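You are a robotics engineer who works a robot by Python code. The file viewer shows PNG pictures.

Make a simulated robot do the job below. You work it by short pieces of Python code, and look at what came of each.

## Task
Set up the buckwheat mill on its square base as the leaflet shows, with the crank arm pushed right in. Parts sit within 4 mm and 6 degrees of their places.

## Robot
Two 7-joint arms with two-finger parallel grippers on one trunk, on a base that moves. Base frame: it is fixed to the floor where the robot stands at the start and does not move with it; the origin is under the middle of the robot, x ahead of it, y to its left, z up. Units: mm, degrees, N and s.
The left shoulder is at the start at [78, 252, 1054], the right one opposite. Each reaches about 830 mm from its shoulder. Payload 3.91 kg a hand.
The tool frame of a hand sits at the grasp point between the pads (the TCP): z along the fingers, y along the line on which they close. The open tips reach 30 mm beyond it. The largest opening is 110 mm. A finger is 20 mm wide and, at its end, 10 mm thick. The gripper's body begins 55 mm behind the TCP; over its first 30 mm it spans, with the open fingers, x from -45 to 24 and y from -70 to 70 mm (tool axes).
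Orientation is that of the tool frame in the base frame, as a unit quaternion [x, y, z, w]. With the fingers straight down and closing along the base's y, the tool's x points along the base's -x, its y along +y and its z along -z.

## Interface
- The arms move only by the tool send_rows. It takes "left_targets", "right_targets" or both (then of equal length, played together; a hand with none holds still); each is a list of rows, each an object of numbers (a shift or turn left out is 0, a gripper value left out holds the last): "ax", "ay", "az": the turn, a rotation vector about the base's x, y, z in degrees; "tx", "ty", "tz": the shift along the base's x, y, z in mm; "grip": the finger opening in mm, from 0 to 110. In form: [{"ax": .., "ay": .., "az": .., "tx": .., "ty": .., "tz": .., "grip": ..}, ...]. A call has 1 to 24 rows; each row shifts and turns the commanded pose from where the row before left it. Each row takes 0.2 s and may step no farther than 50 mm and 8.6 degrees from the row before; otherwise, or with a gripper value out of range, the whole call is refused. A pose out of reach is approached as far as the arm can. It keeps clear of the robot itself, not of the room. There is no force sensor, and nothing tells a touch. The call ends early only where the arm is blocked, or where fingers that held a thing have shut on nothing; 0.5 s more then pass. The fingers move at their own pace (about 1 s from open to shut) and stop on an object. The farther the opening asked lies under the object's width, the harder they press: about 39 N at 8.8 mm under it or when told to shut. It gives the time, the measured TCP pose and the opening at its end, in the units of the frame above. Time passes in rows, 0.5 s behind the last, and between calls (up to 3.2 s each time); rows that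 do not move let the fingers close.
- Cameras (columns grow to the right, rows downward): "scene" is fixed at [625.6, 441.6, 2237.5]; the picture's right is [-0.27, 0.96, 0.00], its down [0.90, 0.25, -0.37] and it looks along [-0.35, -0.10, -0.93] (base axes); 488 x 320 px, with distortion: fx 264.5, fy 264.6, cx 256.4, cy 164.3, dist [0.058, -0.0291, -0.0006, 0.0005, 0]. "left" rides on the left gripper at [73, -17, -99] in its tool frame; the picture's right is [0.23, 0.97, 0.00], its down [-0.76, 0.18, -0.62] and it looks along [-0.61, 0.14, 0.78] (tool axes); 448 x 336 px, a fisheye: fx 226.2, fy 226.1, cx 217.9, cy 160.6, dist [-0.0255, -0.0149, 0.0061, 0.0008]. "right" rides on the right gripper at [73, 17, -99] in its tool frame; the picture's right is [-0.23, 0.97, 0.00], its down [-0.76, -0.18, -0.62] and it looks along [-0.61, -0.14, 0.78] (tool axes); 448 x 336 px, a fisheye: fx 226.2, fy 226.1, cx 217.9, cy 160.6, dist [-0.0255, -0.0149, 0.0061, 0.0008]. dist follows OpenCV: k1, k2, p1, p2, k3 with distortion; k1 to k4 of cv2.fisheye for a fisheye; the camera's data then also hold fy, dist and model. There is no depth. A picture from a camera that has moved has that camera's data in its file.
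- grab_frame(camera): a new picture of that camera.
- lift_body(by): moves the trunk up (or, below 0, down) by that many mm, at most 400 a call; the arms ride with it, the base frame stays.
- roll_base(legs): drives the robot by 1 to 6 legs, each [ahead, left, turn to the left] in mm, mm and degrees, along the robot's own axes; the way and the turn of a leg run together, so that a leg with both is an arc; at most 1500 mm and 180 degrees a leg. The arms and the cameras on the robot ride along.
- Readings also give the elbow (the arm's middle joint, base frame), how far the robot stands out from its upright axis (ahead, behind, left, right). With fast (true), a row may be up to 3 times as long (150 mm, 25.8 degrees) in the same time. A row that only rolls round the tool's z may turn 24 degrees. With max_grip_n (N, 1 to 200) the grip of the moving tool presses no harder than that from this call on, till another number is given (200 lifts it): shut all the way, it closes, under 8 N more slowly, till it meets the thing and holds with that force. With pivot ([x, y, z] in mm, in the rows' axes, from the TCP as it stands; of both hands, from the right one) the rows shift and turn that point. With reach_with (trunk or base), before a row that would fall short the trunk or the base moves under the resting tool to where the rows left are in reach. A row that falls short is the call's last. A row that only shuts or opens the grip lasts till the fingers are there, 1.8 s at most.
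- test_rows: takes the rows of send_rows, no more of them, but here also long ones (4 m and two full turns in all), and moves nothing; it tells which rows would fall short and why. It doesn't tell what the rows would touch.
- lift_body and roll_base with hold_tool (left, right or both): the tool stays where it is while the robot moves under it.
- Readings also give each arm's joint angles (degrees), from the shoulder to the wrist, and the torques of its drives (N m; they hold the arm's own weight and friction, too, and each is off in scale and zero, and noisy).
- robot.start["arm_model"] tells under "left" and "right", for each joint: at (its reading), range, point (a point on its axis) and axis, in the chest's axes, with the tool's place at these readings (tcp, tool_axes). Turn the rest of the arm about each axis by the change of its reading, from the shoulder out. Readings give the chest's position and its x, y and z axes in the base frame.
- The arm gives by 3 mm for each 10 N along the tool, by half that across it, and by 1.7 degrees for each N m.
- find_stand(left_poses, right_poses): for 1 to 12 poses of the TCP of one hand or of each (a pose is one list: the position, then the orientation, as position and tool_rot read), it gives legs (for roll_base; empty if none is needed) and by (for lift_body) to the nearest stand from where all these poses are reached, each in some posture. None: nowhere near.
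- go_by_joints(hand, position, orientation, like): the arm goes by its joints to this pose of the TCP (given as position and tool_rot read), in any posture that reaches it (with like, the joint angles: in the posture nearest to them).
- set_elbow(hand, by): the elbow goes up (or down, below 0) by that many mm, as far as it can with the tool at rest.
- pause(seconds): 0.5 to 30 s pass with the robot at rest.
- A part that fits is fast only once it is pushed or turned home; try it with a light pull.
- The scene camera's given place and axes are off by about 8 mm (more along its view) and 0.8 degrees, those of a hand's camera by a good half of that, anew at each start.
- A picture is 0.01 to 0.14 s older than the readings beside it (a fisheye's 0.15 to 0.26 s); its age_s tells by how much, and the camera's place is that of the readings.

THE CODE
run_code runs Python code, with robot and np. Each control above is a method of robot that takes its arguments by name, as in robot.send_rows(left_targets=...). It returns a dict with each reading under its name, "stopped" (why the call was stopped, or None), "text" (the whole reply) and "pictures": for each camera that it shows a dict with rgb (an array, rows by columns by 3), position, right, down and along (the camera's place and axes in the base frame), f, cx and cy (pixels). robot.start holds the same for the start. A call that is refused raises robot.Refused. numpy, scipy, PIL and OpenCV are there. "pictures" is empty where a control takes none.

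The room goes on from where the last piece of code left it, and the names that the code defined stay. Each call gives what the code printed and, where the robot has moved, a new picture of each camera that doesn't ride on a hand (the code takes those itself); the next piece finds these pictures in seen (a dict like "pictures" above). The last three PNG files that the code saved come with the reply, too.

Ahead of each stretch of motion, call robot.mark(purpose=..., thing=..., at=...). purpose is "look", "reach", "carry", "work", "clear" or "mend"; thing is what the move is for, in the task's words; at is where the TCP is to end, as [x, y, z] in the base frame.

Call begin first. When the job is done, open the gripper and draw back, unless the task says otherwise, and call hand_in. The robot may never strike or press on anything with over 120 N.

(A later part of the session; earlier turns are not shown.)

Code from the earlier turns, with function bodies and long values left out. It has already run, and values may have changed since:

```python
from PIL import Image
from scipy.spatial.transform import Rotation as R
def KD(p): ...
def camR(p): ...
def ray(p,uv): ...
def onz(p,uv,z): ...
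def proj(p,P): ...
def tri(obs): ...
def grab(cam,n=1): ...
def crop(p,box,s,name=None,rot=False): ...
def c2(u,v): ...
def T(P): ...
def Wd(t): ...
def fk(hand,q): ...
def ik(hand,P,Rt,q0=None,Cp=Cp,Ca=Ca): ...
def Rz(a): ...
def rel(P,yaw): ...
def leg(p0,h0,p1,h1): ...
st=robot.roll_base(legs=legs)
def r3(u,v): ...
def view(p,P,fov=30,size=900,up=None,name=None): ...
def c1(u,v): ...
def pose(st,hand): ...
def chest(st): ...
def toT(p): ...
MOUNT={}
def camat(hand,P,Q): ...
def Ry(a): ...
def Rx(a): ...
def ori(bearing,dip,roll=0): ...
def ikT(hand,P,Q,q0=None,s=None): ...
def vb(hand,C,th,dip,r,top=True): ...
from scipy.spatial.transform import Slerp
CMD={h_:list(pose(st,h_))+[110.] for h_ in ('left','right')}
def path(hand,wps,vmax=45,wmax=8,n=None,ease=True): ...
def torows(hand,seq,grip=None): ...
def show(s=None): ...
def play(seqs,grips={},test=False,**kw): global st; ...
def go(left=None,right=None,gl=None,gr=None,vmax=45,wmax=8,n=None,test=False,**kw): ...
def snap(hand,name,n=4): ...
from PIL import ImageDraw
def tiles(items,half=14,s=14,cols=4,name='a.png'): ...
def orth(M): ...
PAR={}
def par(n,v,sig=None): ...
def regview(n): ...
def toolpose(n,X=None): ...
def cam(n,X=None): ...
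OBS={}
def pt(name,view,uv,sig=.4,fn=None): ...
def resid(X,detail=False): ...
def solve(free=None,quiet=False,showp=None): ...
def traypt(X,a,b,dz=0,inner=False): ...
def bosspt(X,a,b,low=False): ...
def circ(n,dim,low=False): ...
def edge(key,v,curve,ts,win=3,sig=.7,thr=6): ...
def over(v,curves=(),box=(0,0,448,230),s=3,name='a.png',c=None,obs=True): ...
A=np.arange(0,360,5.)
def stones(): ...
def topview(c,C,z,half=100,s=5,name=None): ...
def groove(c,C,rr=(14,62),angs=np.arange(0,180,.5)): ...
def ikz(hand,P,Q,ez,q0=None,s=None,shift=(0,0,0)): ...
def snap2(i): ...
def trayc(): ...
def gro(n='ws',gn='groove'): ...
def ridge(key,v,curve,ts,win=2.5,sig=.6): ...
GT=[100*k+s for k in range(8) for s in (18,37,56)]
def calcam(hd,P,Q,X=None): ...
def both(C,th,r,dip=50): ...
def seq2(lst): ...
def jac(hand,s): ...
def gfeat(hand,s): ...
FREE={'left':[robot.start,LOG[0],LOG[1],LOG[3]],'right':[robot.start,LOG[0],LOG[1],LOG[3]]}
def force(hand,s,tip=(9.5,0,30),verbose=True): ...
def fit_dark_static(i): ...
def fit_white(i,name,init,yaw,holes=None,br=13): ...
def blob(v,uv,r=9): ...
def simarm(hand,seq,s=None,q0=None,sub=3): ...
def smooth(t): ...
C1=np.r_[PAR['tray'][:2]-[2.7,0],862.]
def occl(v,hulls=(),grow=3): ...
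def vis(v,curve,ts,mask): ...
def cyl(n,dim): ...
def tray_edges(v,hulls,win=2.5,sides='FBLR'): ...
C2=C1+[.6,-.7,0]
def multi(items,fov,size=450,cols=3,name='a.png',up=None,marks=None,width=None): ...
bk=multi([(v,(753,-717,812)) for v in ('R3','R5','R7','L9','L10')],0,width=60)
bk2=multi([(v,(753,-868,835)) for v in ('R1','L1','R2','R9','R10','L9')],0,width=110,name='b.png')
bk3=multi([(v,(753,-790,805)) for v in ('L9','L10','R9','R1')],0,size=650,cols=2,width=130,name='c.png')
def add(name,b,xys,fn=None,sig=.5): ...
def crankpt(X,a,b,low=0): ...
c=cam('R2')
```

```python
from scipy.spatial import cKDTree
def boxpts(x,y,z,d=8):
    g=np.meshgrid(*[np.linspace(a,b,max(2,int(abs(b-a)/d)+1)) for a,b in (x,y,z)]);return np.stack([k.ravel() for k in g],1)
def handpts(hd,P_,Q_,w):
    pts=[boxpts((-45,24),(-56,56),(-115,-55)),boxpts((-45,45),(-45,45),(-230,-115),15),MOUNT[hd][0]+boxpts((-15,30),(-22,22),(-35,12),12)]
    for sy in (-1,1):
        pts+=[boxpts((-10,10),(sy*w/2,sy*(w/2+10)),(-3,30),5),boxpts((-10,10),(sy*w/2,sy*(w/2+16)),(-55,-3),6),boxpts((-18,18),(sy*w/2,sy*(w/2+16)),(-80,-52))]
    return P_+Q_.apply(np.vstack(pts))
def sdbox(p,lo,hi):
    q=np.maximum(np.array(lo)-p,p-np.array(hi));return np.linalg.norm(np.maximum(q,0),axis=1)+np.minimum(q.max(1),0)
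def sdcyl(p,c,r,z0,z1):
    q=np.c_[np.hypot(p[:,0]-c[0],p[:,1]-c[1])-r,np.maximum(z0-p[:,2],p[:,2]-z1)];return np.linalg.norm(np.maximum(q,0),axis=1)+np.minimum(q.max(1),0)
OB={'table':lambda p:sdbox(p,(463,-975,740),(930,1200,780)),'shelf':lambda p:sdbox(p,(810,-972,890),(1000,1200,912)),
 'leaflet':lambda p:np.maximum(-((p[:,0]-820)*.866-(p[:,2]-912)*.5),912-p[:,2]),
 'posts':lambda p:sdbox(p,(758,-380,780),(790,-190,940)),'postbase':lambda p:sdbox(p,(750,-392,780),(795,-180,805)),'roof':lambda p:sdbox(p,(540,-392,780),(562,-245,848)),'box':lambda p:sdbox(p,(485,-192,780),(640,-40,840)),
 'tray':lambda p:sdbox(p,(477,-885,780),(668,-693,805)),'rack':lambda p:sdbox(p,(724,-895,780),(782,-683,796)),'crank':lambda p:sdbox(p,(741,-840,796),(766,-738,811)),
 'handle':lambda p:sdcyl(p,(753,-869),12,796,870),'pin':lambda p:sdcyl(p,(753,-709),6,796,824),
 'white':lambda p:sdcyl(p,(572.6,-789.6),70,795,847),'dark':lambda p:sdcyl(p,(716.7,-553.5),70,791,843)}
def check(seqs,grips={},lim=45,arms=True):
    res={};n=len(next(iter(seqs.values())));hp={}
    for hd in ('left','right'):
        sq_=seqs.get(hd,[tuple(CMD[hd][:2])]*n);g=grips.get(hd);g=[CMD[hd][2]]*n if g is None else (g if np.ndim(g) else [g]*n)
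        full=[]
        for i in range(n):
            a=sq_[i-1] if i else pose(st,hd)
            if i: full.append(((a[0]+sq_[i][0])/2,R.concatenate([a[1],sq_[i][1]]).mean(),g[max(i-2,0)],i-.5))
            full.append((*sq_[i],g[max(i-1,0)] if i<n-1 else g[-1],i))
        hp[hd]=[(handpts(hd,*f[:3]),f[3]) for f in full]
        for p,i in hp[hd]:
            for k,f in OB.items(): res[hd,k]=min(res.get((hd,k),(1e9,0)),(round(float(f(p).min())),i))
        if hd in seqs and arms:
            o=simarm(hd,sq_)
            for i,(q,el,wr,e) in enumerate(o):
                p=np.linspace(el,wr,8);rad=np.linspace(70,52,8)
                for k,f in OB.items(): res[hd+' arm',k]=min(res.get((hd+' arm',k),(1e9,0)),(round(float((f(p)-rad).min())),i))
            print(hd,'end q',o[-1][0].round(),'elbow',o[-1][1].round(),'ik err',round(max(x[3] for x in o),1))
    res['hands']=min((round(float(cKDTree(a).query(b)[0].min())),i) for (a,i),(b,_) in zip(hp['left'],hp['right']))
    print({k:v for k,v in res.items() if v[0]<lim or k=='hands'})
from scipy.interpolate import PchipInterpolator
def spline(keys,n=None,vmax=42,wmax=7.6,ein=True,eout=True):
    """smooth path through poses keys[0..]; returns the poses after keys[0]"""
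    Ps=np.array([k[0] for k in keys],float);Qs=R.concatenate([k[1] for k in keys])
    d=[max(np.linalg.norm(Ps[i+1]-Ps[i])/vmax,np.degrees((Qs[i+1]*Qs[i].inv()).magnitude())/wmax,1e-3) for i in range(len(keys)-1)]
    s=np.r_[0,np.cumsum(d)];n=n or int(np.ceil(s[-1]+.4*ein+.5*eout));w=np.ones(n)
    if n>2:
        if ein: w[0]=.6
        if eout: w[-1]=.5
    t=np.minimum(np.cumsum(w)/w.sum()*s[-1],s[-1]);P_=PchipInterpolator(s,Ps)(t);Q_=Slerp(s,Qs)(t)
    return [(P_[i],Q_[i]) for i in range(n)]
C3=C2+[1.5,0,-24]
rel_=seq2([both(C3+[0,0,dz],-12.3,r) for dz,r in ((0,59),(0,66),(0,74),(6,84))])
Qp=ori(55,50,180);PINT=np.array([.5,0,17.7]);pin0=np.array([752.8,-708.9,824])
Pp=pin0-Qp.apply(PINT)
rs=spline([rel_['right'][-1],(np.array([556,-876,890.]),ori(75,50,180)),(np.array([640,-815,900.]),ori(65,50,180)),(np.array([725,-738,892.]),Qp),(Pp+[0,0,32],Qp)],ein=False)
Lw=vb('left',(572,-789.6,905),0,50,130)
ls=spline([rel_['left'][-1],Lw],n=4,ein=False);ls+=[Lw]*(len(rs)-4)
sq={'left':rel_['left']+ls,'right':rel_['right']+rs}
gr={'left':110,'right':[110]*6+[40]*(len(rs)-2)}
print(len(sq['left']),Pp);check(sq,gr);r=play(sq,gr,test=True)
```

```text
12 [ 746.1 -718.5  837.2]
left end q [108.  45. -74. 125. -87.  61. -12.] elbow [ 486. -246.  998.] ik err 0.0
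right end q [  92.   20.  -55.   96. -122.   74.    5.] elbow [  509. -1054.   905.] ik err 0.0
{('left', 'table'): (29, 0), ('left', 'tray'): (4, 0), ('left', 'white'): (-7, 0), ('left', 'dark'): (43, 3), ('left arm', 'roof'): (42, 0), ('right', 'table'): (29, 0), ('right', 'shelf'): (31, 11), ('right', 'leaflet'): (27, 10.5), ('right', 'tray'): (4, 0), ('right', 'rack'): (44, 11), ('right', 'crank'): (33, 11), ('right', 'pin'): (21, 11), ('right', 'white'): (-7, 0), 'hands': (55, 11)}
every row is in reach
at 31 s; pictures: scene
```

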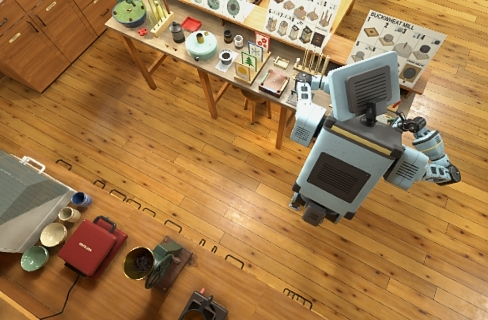

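```python
rs1=spline([rel_['right'][-1],(np.array([556,-876,892.]),ori(75,50,180))],n=3,ein=False)
ls1=spline([rel_['left'][-1],Lw],n=3,ein=False)
robot.mark(purpose='clear',thing='light lower millstone',at=Wd(rs1[-1][0]).tolist())
play({'left':rel_['left']+ls1,'right':rel_['right']+rs1},{'left':110,'right':110})
for hd in FREE: FREE[hd].append(st)
snap2(11)
rs=spline([tuple(CMD['right'][:2]),(np.array([640,-815,900.]),ori(65,50,180)),(np.array([725,-738,892.]),Qp),(Pp+[0,0,32],Qp)])
check({'right':rs},{'right':40})
robot.mark(purpose='reach',thing='pivot pin',at=Wd(Pp).tolist())
play({'right':rs},{'right':40})
FREE['right'].append(st)
snap('right','R12');regview('R12')
over('L11',trayc()+[cyl('ws10','wdim')],name='a.png');over('R12',[PAR['pin'],PAR['chole'],cyl('ds','ddim')],name='b.png')
bk=multi([('R12',(753,-709,812))],0,size=800,cols=1,width=70,name='c.png',marks=[PAR['pin']]+[PAR['rack'][:3]+np.r_[a,b,0]*6.5 for a in (-1,1) for b in (-1,1)],up=(1,0,0))
```

```text
t 33.1 stopped None {"left joints allow a turn about the tool's z of": [160.0, -180.0], "right joints allow a turn about the tool's z of": [180.0, -160.0]}
left P [ 572.5 -661.5  905.8] off [ 0.5 -1.9  0.8] rot off [-0.  0. -0.] open 109.8 elbow [ 486. -244. 1002.]
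   q [109.0, 45.2, -74.7, 125.4, -87.1, 60.6, -12.0] tau [13.58, 2.04, 7.83, 0.79, 0.19, -0.63, -0.03]
right P [ 554.5 -874.5  890.5] off [-1.5  1.5 -1.5] rot off [-0.2 -0.2  0.3] open 109.9 elbow [  366. -1237.   927.]
   q [75.2, 58.0, -38.6, 135.3, -93.3, 72.8, -11.8] tau [9.58, 6.25, 6.31, 3.1, -0.13, -0.65, 0.19]
chest [ 212.5 -708.7 1064.3]
right end q [  92.   20.  -55.   96. -122.   74.    5.] elbow [  509. -1054.   905.] ik err 0.0
{('right', 'shelf'): (31, 6), ('right', 'leaflet'): (28, 5.5), ('right', 'rack'): (44, 6), ('right', 'crank'): (33, 6), ('right', 'pin'): (21, 6), ('right', 'white'): (19, 0), 'hands': (55, 6)}
t 35.0 stopped None {"right joints allow a turn about the tool's z of": [200.0, -190.0]}
left P [ 572.7 -661.4  905.5] off [ 0.7 -1.8  0.5] rot off [-0.  -0.  -0.2] open 109.8 elbow [ 486. -243. 1000.]
   q [108.8, 45.2, -74.8, 125.2, -87.1, 60.5, -12.3] tau [13.32, 2.31, 7.97, 0.99, 0.05, -0.8, -0.03]
right P [ 745.4 -717.1  867.3] off [-0.7  1.4 -1.9] rot off [-0.2 -0.1  0.2] open 39.8 elbow [  509. -1052.   904.]
   q [92.2, 19.5, -55.4, 95.8, -122.3, 73.5, 4.9] tau [16.69, 0.42, 6.75, 5.12, -0.47, -0.64, 0.21]
chest [ 212.3 -708.7 1065.3]
at 35 s; pictures: scene, a.png, b.png, c.png
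```

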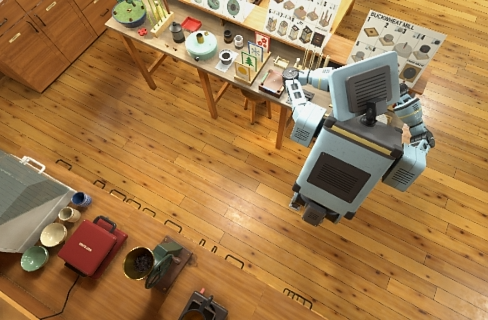

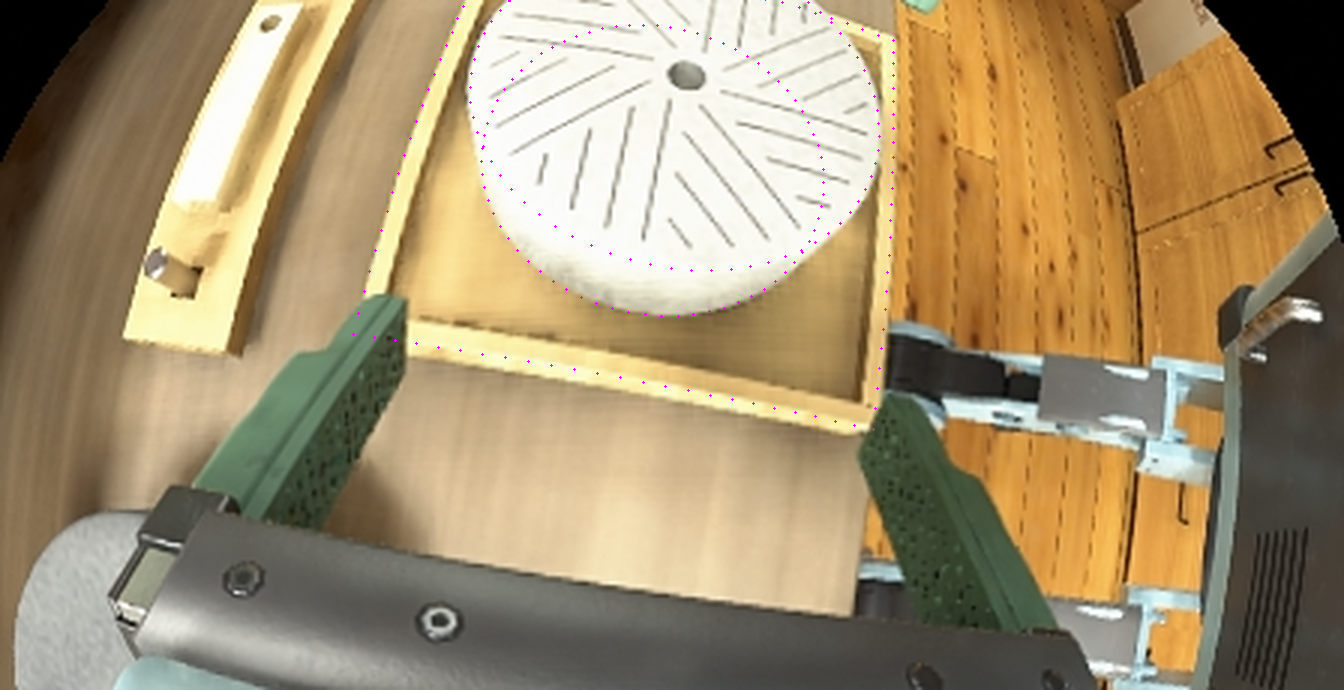

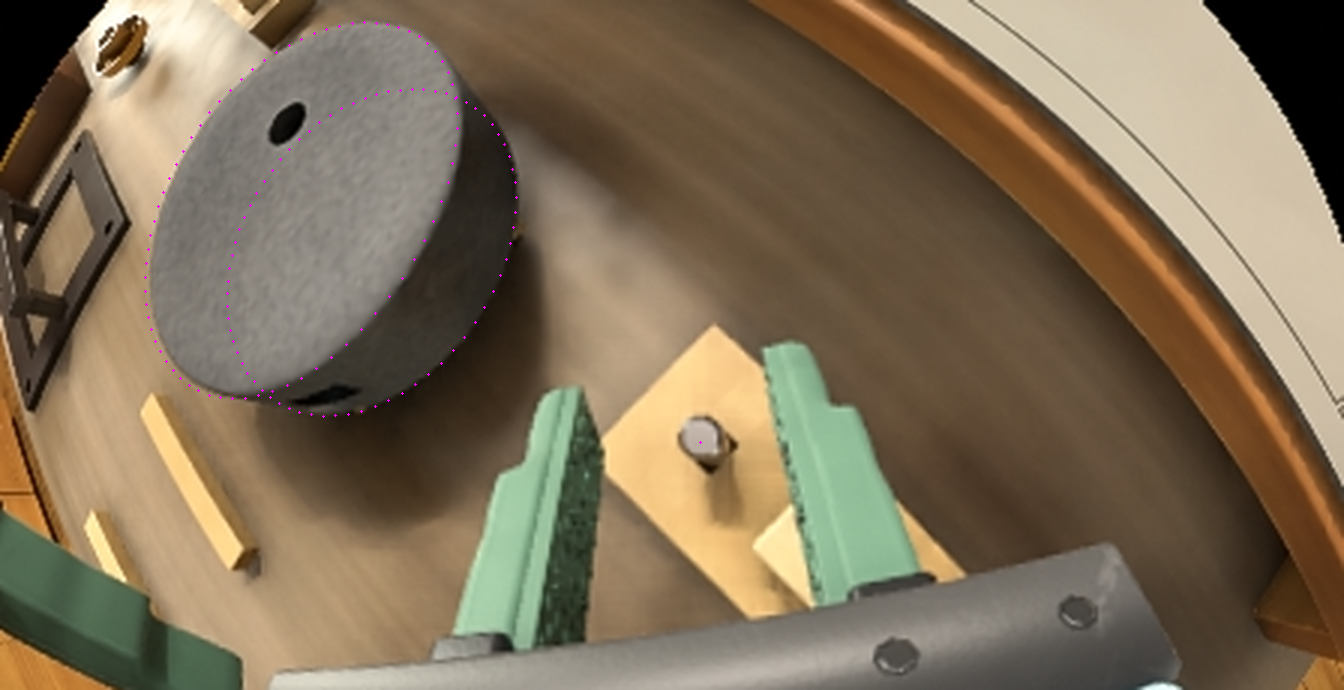

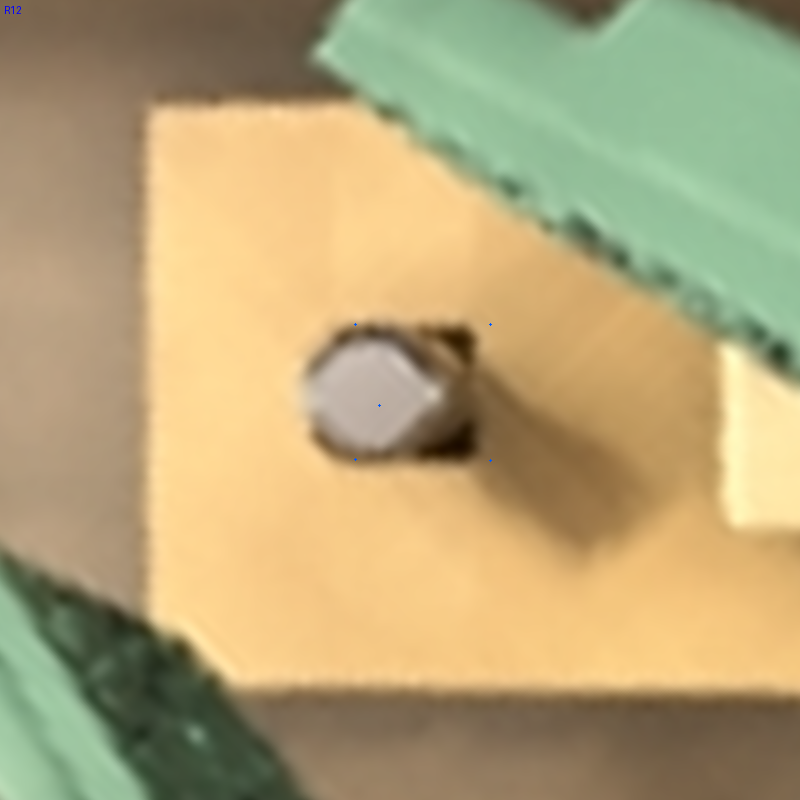

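```python
add('pin',bk,[(367,395)],sig=.3)
add('sqBR',bk,[(477,325)],lambda X:(X['rack'][:3]+np.r_[1,-1,0]*X['rack'][3])[None]);add('sqFR',bk,[(477,463)],lambda X:(X['rack'][:3]+np.r_[-1,-1,0]*X['rack'][3])[None])
add('crFL',bk,[(724,529)],lambda X:crankpt(X,-1,1))
pt('pin','L11',np.array([154,264])/3-.33,.7);pt('chole','L11',blob('L11',np.array([269,23])/3,5),.5)
pt('feed','R12',blob('R12',np.array([286,123])/3,10),.3)
edge('dtop','R12',circ('ds','ddim'),np.arange(0,360,15),2.5)
par('wsF',np.r_[PAR['ws10'][:3]]);par('gwsF',[0],[5])
def static_white(v,hulls=(),hole=True,br=10,lows=None,win=2.5):
    m=occl(v,hulls)
    if hole: pt('wsF',v,blob(v,proj(cam(v),PAR['wsF']),br),.3)
    ridge('gro',v,gro('wsF','gwsF'),vis(v,gro('wsF','gwsF'),GT,m),win)
    if lows is not None: edge('wlow',v,circ('wsF','wdim',True),lows,2.5)
static_white('L11',lows=np.arange(50,130,10));static_white('R11',br=12)
tray_edges('L11',[cyl('wsF','wdim')],sides='FB');tray_edges('R11',[cyl('wsF','wdim')])
solve(showp=['m_left','m_right','wdim','ds','ddim','tray','wsF','gwsF','pin','rack','crank','v_R12','v_L11'])
Pt,Qt=toolpose('R12');print('pin in tool',Qt.inv().apply(PAR['pin']-Pt))
dP=PAR['pin']-(Pt+Qt.apply(PINT));print('move',dP)
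# shelf lower front edge as a line along v
def line_uz(obs):
    M=[];b=[]
    for c,uv in obs:
        d=ray(c,uv);n=np.array([-d[2],d[0]]);n/=np.linalg.norm(n);M.append(n);b.append(n@c['position'][[0,2]])
    x=np.linalg.lstsq(np.array(M),np.array(b),rcond=None)[0];return x,np.array(M)@x-b
vq=view(cam('R2'),(820,-760,905),70,1200)
print('shelf low edge',line_uz([(cam('R12'),np.array(a)/3-.33) for a in ((752,0),(1000,187),(1200,418))]+[(vq,a) for a in ((1115,669),(600,616),(100,574))]))
print('shelf top edge',line_uz([(cam('R12'),np.array(a)/3-.33) for a in ((865,0),(1050,143),(1200,305))]+[(vq,a) for a in ((1118,632),(600,584),(100,545))]))
```

```text
m_left [-0.61, 0.57, -4.5, -0.54, 0.45, 0.45] +- [0.4, 0.3, 0.6, 0.1, 0.2, 0.1]
m_right [5.11, -2.46, -4.55, 0.32, 0.87, 0.48] +- [0.5, 0.2, 0.6, 0.1, 0.2, 0.1]
wdim [69.13, 52.35] +- [0.1, 0.8]
ds [717.09, -553.41, 842.36] +- [0.4, 0.3, 0.7]
ddim [69.29, 50.47] +- [0.2, 0.5]
tray [572.5, -788.93, 805.57, 0.01] +- [0.3, 0.3, 0.7, 0.1]
pin [752.61, -708.48, 823.56] +- [0.5, 0.3, 0.8]
rack [752.95, -708.85, 795.02, 6.54] +- [0.5, 0.3, 0.9, 0.1]
crank [753.08, -788.93, 810.51, 0.34] +- [0.5, 0.4, 0.8, 0.3]
v_L11 [0.41, -0.31, -1.2, 0.01, -0.02, -0.0] +- [0.4, 0.5, 0.5, 0.1, 0.1, 0.1]
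v_R12 [-0.61, -0.85, 0.94, 0.01, 0.01, 0.01] +- [0.5, 0.4, 0.6, 0.1, 0.1, 0.1]
wsF [573.12, -789.93, 848.59] +- [0.3, 0.4, 0.8]
gwsF [0.41] +- [0.2]
big: {('prior', 'm_right'): 1.4, ('prior', 'fing'): 1.7, ('sqFR', 'R7'): 1.4, ('crFR', 'L10'): 1.4, ('crBR', 'L9'): 1.7, ('crFLl', 'L10'): 1.5, ('crFRl', 'L9'): 1.9}
pin in tool [-19.4   1.2  42.2]
move [  1.3  -0.3 -31.6]
shelf low edge (array([820.4, 895.3]), array([-0.7, -0. ,  0.7,  0.1, -1.4,  1.4]))
shelf top edge (array([826.2, 908.4]), array([-0.2,  0.1,  0.1, -0.1, -1.1,  1.3]))
at 35 s; pictures: none, as the robot has not moved
```

```python
OB['shelf']=lambda p:sdbox(p,(818,-972,892),(1000,1200,912))
P0=CMD['right'][0].copy()
rs=[(P0+dP*[1,1,f],Qp) for f in (.35,.75,1,1)]
play({'right':rs},{'right':[32,26,26,0]})
force('right',st)
snap('right','R13');regview('R13')
over('R13',[PAR['pin']],name='b.png')
bk=multi([('R13',(753,-709,815))],0,size=800,cols=1,width=70,name='c.png',marks=[PAR['pin']],up=(1,0,0))
```

```text
t 36.4 stopped None {"right joints allow a turn about the tool's z of": [200.0, -190.0]}
left P [ 572.8 -661.2  905.5] off [ 0.8 -1.6  0.5] rot off [-0.  -0.  -0.2] open 109.8 elbow [ 486. -243. 1000.]
   q [108.8, 45.2, -74.8, 125.2, -87.1, 60.5, -12.3] tau [14.13, 1.8, 7.49, 1.25, 0.11, -0.75, -0.05]
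right P [ 746.8 -718.1  837.3] off [-0.6  0.7 -0.4] rot off [-0.1 -0.2  0.3] open 10.3 elbow [  499. -1056.   891.]
   q [89.3, 19.9, -56.5, 94.6, -124.1, 70.1, 3.3] tau [16.7, 0.02, 6.72, 5.27, -0.32, -0.48, 0.17]
chest [ 212.3 -708.7 1065.3]
right force by hand [-0.2 -0.4 -0.1] resid [0.09, -0.12, -0.09, 0.19, -0.03, 0.02, 0.01]
at 36 s; pictures: scene, b.png, c.png
```

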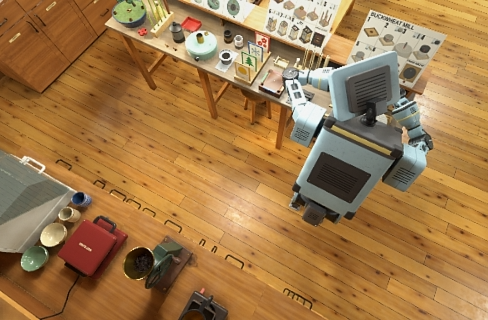

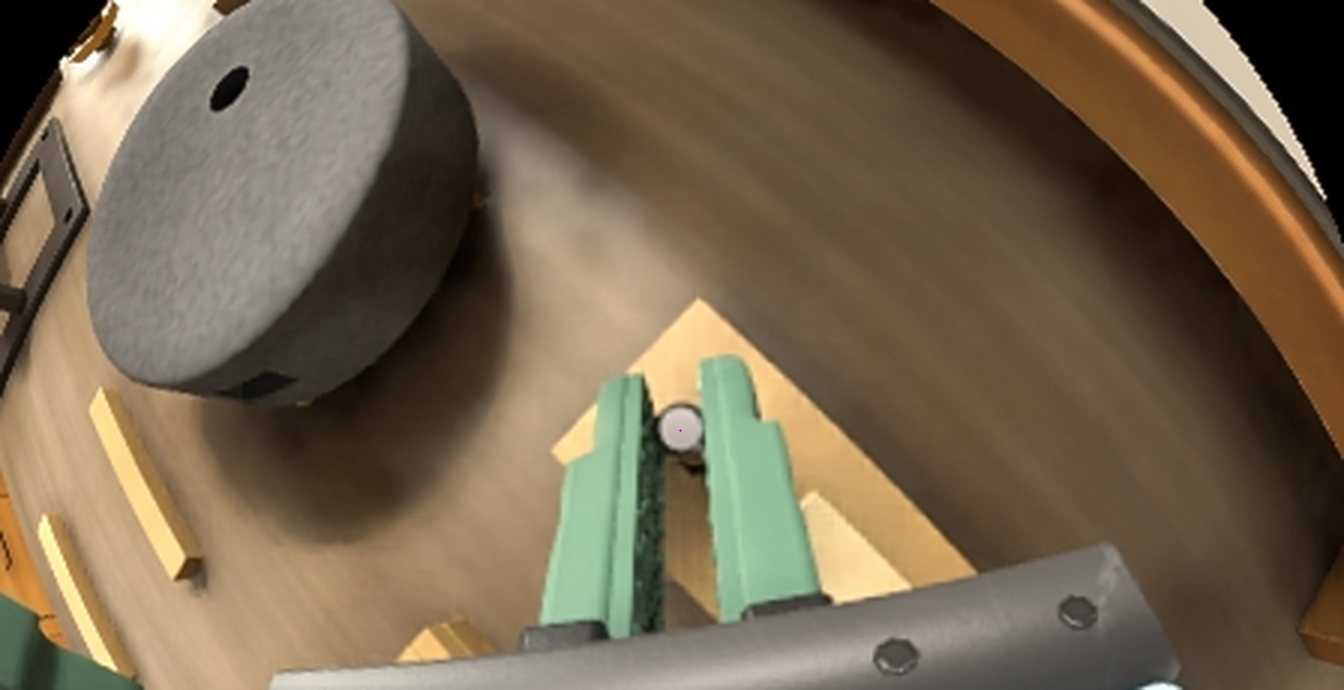

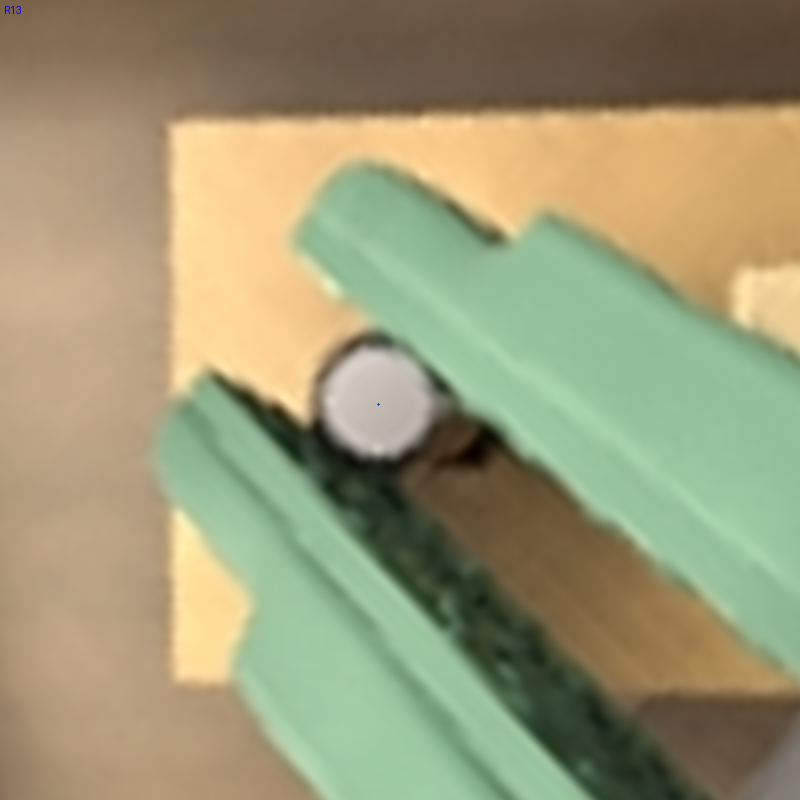

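```python
OB.pop('pin')
Qh=ori(75,50,180);H=PAR['wsF'].copy();Ph=np.r_[H[:2],848+44+9]-Qh.apply(PINT)
P0=CMD['right'][0].copy()
rs=[(P0+[0,0,7],Qp),(P0+[0,0,22],Qp)]+spline([(P0+[0,0,22],Qp),(P0+[-4,-4,55],Qp),(np.array([690,-772,920.]),ori(62,50,180)),(np.array([610,-800,926.]),ori(72,50,180)),(Ph,Qh)],ein=False,vmax=38)
check({'right':rs})
robot.mark(purpose='carry',thing='pivot pin into the light stone',at=Wd(Ph-[0,0,31]).tolist())
play({'right':rs})
FREE['right'].append(st)
snap2(14)
over('L14',[H],name='a.png');over('R14',[H],name='b.png')
Pt,Qt=toolpose('R14');top=Pt+Qt.apply(PINT)
bk=multi([('R14',H+[0,0,25]),('L14',H+[0,0,15])],0,size=700,cols=2,width=60,name='c.png',marks=[top,top-[0,0,44],H])
```

```text
right end q [  85.   42.  -45.  132. -101.   80.    0.] elbow [  441. -1171.   909.] ik err 0.0
{('right', 'table'): (35, 0), ('right', 'shelf'): (34, 0), ('right', 'leaflet'): (27, 0), ('right', 'rack'): (19, 0), ('right', 'crank'): (21, 0), ('right', 'handle'): (35, 0), ('right', 'white'): (31, 0), 'hands': (53, 0)}
t 38.7 stopped None {"right joints allow a turn about the tool's z of": [180.0, -170.0]}
left P [ 572.8 -661.2  905.4] off [ 0.8 -1.6  0.4] rot off [-0.  -0.  -0.2] open 109.8 elbow [ 486. -243. 1000.]
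   q [108.8, 45.2, -74.8, 125.2, -87.1, 60.5, -12.3] tau [14.96, 1.62, 7.53, 1.08, -0.04, -0.7, 0.01]
right P [ 568.3 -799.7  915.7] off [-1.8  1.6  1.5] rot off [-0.2  0.1 -0. ] open 10.3 elbow [  441. -1173.   910.]
   q [84.9, 41.5, -45.2, 132.1, -101.3, 80.7, 0.6] tau [12.77, 2.33, 5.88, 2.68, -0.22, -0.51, 0.14]
chest [ 212.4 -708.7 1065.3]
at 39 s; pictures: scene, a.png, b.png, c.png
```

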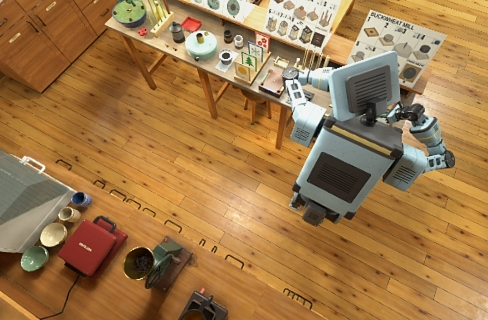

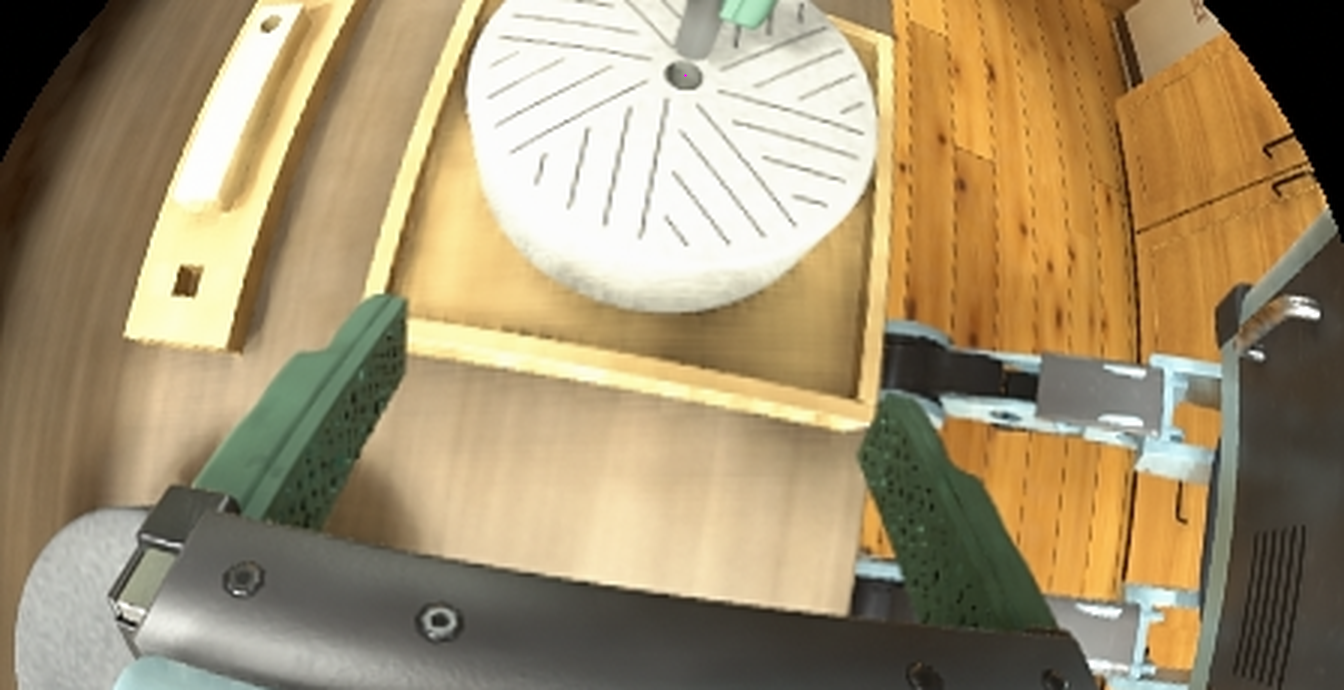

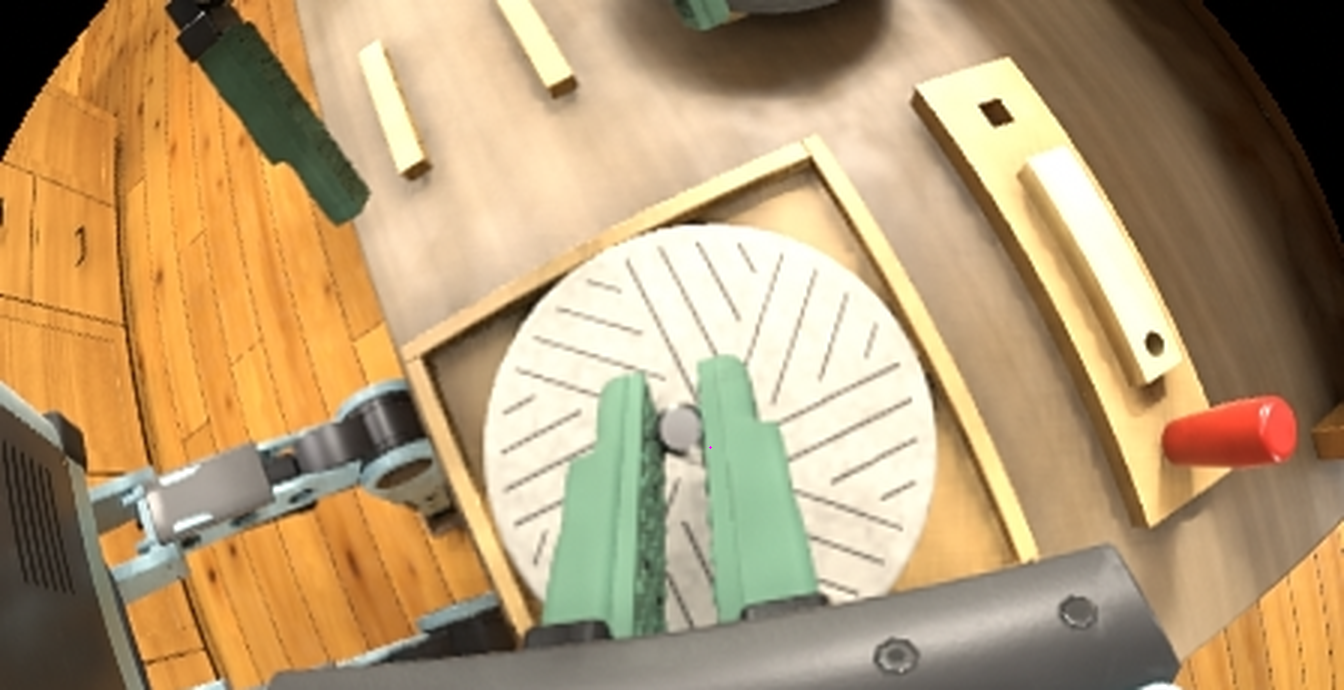

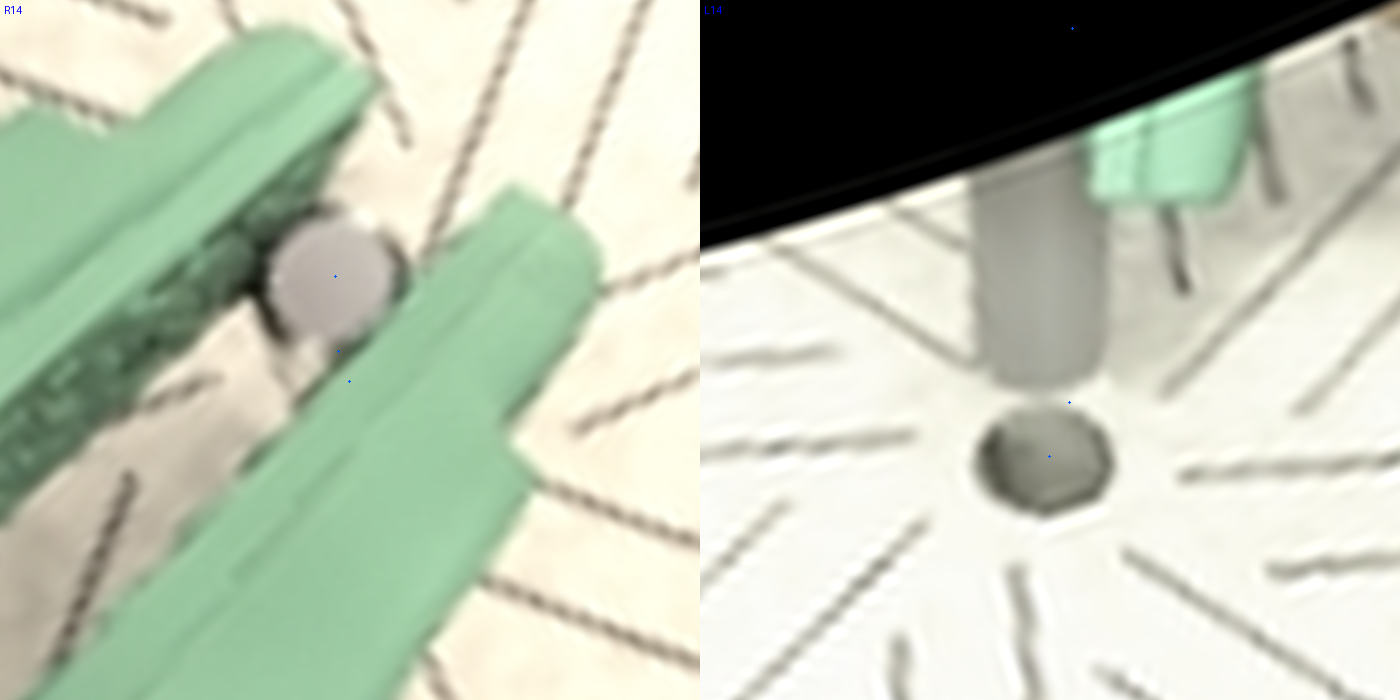

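```python
static_white('R14',hole=False,win=4);solve(['v_R14'],True);static_white('R14',hole=False,win=2)
m=occl('R14');edge('wtop','R14',circ('wsF','wdim'),vis('R14',circ('wsF','wdim'),np.arange(0,360,15),m),2)
tray_edges('R14',[cyl('wsF','wdim')])
static_white('L14',br=8,hulls=[handpts('right',*toolpose('R14'),10)[-400:],top+boxpts((-8,8),(-8,8),(-44,0))])
tray_edges('L14',[cyl('wsF','wdim')],sides='FB')
pt('chole','R14',blob('R14',np.array([1154,344])/3,6),.4);pt('htop','R14',np.array([1277,429])/3-.33,.5)
for v,a in (('R14',(996,112)),('L14',(186,280))): pt('rack',v,blob(v,np.array(a)/3,9),.4)
solve(showp=['m_left','m_right','wdim','tray','wsF','gwsF','v_R14','v_L14','htop','chole'])
H=PAR['wsF'].copy();Pt,Qt=toolpose('R14');top=Pt+Qt.apply(PINT)
v,uv=bk(331,282);top=onz(cam('R14'),uv,top[2]);print('top',top,'rel',(top-H).round(2).tolist())
ring=np.c_[6*np.cos(np.radians(A[::3])),6*np.sin(np.radians(A[::3])),0*A[::3]]
bk=multi([('R14',H+[0,0,25]),('L14',H+[0,0,15])],0,size=700,cols=2,width=40,name='c.png',marks=np.vstack([top+ring-[0,0,1],top-[0,0,39]+ring,H+ring]))
```

```text
m_left [-0.49, 0.5, -4.66, -0.59, 0.43, 0.42] +- [0.4, 0.3, 0.6, 0.1, 0.2, 0.1]
m_right [5.32, -2.46, -4.76, 0.33, 0.85, 0.49] +- [0.5, 0.2, 0.7, 0.1, 0.1, 0.1]
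wdim [69.11, 52.42] +- [0.1, 0.7]
chole [752.93, -826.72, 811.9] +- [0.7, 0.4, 0.9]
htop [751.75, -868.67, 869.99] +- [1.6, 0.7, 1.6]
tray [572.47, -788.86, 805.78, 0.06] +- [0.3, 0.3, 0.7, 0.1]
wsF [573.15, -789.92, 848.83] +- [0.3, 0.3, 0.7]
gwsF [0.38] +- [0.1]
v_L14 [-0.31, 0.39, 0.38, -0.0, 0.04, 0.01] +- [0.3, 0.4, 0.4, 0.1, 0.1, 0.1]
v_R14 [1.24, -1.16, -0.06, -0.06, -0.06, -0.06] +- [0.3, 0.4, 0.4, 0.1, 0.1, 0.1]
big: {('prior', 'm_right'): 1.4, ('prior', 'fing'): 1.8, ('sqFR', 'R7'): 1.4, ('crFR', 'L10'): 1.4, ('crBR', 'L9'): 1.6, ('crFLl', 'L10'): 1.5, ('crFRl', 'L9'): 1.9, ('wsF', 'L14'): 5.0}
top [ 572.7 -790.3  901.7] rel [-0.49, -0.41, 52.83]
at 39 s; pictures: c.png
```

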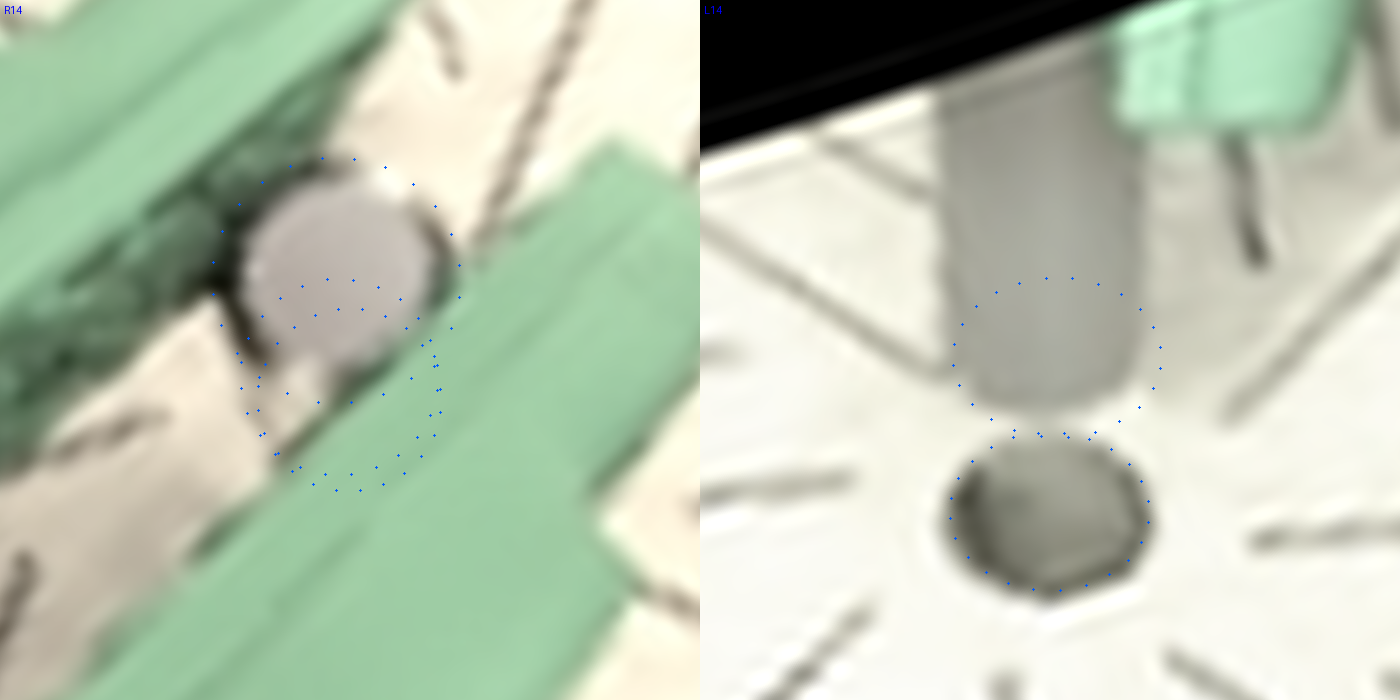

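```python
OBS.pop(('wsF','L14'))
P0=CMD['right'][0]+[.1,.4,0]
play({'right':[(P0-[0,0,dz],Qh) for dz in (4,9,13,17,22,27,31,34)]})
force('right',st)
snap2(15)
static_white('R15',hole=False,win=4);solve(['v_R15'],True);static_white('R15',hole=False,win=2)
m=occl('R15');edge('wtop','R15',circ('wsF','wdim'),vis('R15',circ('wsF','wdim'),np.arange(0,360,15),m),2);solve(['v_R15'])
Pt,Qt=toolpose('R15');top=Pt+Qt.apply(PINT);print('top rel',top-H)
over('R15',[H],name='b.png')
bk=multi([('R15',H+[0,0,15]),('L15',H+[0,0,10])],0,size=700,cols=2,width=60,name='c.png',marks=np.vstack([top+ring-[0,0,1],H+ring]))
```

```text
t 40.7 stopped None {"right joints allow a turn about the tool's z of": [190.0, -170.0]}
left P [ 572.8 -661.3  905.4] off [ 0.8 -1.7  0.4] rot off [-0.  -0.  -0.2] open 109.8 elbow [ 486. -243. 1000.]
   q [108.8, 45.2, -74.8, 125.2, -87.1, 60.5, -12.3] tau [14.27, 2.37, 7.53, 0.88, 0.03, -0.79, -0.04]
right P [ 569.2 -799.7  880.3] off [-1.   1.2  0.1] rot off [-0.2 -0.2 -0.1] open 10.3 elbow [  426. -1171.   894.]
   q [80.1, 42.6, -47.1, 131.8, -105.6, 77.3, -2.3] tau [11.19, 2.38, 5.2, 4.0, 0.17, -0.33, 0.22]
chest [ 212.5 -708.7 1065.3]
right force by hand [-1.8  0.7 -1.4] resid [0.19, -0.47, 0.03, 0.01, -0.01, 0.06, 0.08]
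v_R15 [0.38, -0.33, 1.71, 0.0, 0.01, -0.02] +- [0.2, 0.2, 0.4, 0.1, 0.1, 0.1]
big: {('prior', 'm_right'): 1.4, ('prior', 'fing'): 1.8, ('sqFR', 'R7'): 1.4, ('crFR', 'L10'): 1.4, ('crBR', 'L9'): 1.6, ('crFLl', 'L10'): 1.5, ('crFRl', 'L9'): 1.9}
top rel [-0.3  0.6 19.2]
at 41 s; pictures: scene, b.png, c.png
```

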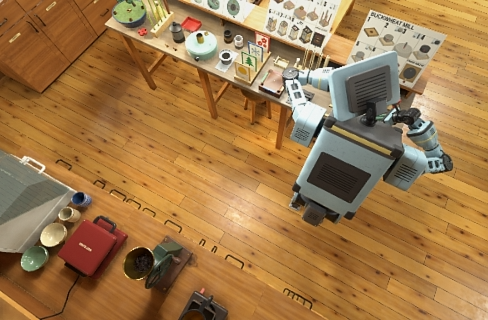

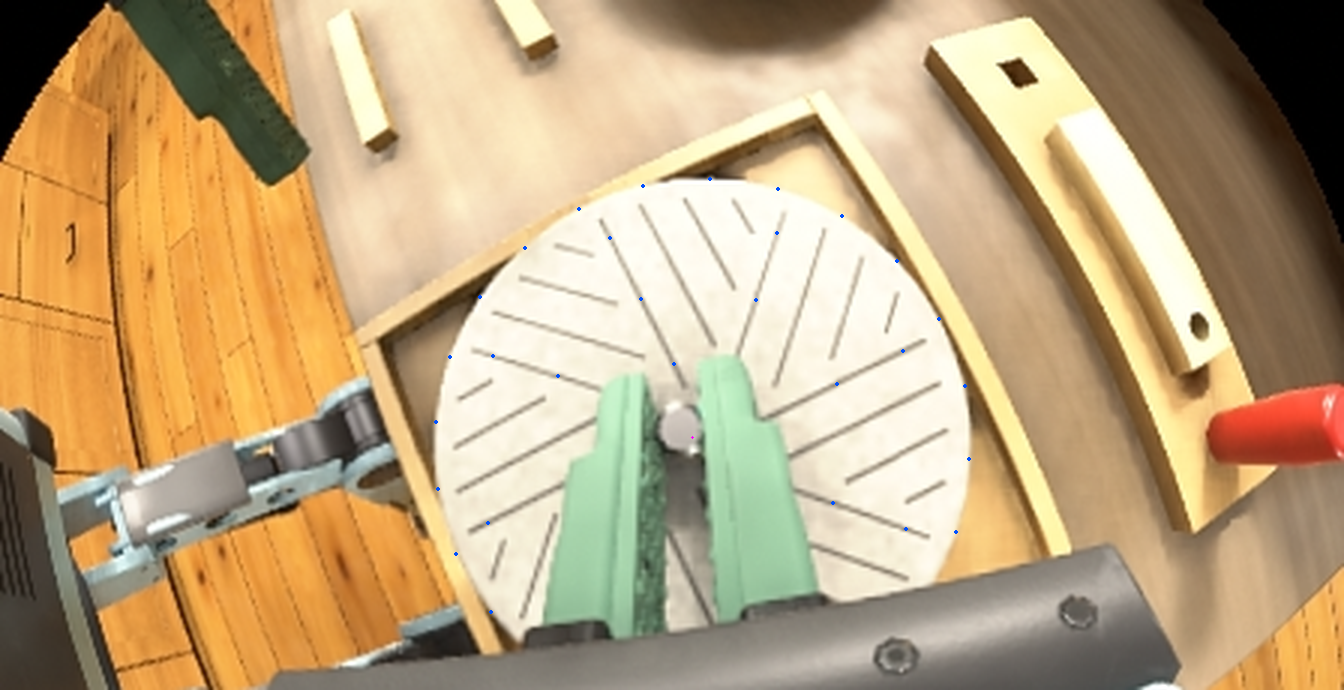

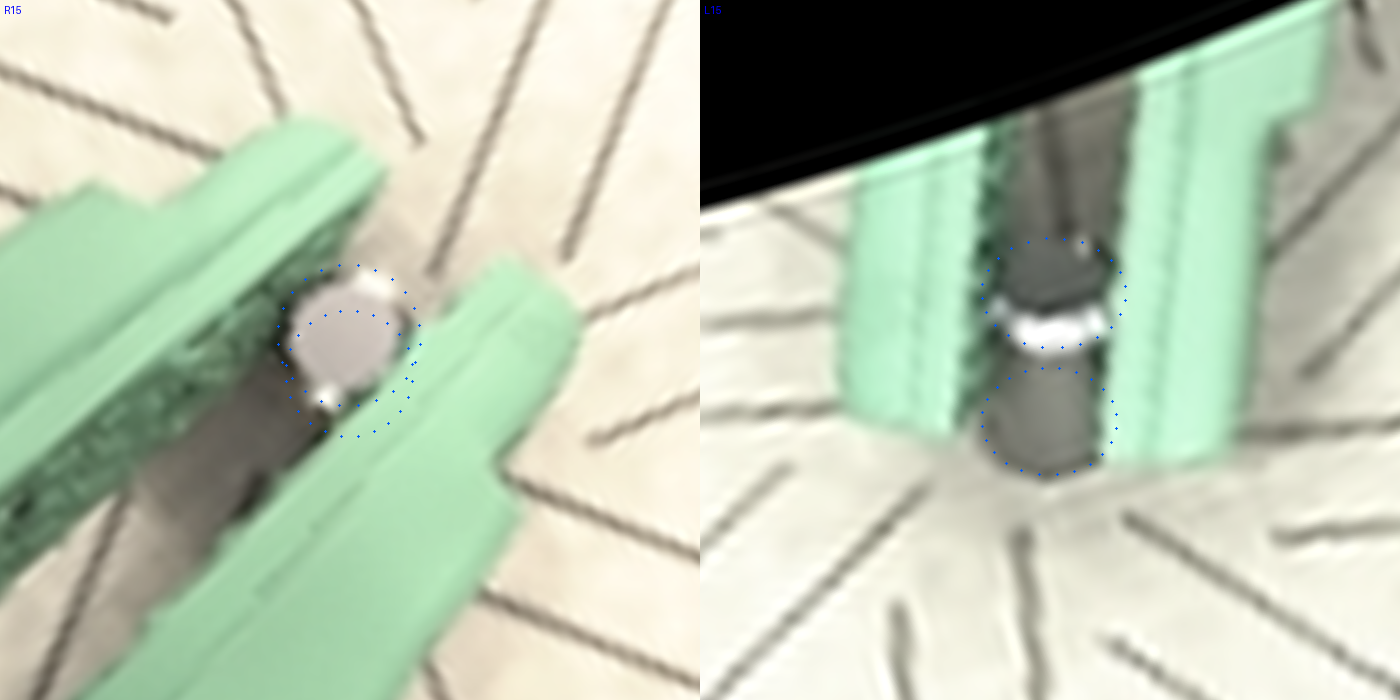

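```python
robot.mark(purpose='work',thing='press the pivot pin home',at=Wd(CMD['right'][0]-[0,0,2]).tolist())
P0=CMD['right'][0].copy()
play({'right':[(P0-[0,0,dz],Qh) for dz in (2.5,5)]})
force('right',st)
snap2(16)
def locate(v,hulls=()):
    static_white(v,hulls,hole=False,win=4);solve(['v_'+v],True);static_white(v,hulls,hole=False,win=2)
    m=occl(v,hulls);edge('wtop',v,circ('wsF','wdim'),vis(v,circ('wsF','wdim'),np.arange(0,360,15),m),2);solve(['v_'+v],True)
locate('R16')
Pt,Qt=toolpose('R16');top=Pt+Qt.apply(PINT);print('top rel',top-H)
bk=multi([('L15',H+[0,0,10]),('L16',H+[0,0,10])],0,size=700,cols=2,width=60,name='c.png',marks=np.vstack([top+ring-[0,0,1],H+ring]))
```

```text
t 41.2 stopped None {"right joints allow a turn about the tool's z of": [190.0, -170.0]}
left P [ 572.6 -661.2  905.6] off [ 0.6 -1.6  0.6] rot off [-0.  -0.  -0.2] open 109.8 elbow [ 486. -243. 1000.]
   q [108.8, 45.2, -74.8, 125.2, -87.1, 60.5, -12.3] tau [13.6, 2.21, 6.94, 1.34, 0.03, -0.74, -0.03]
right P [ 570.3 -800.   876.8] off [0.1 0.9 1.6] rot off [-0.  -0.2 -0.2] open 10.3 elbow [  424. -1174.   892.]
   q [79.7, 42.7, -47.2, 131.7, -105.8, 76.8, -2.6] tau [8.82, 4.15, 3.49, 3.91, 0.1, 0.6, 0.15]
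chest [ 213.6 -708.4 1065.3]
right force by hand [-2.3 -0.9 -6.3] resid [-0.33, 0.09, 0.0, 0.58, -0.06, -0.01, 0.01]
top rel [-0.2  0.8 16.3]
at 41 s; pictures: scene, c.png
```

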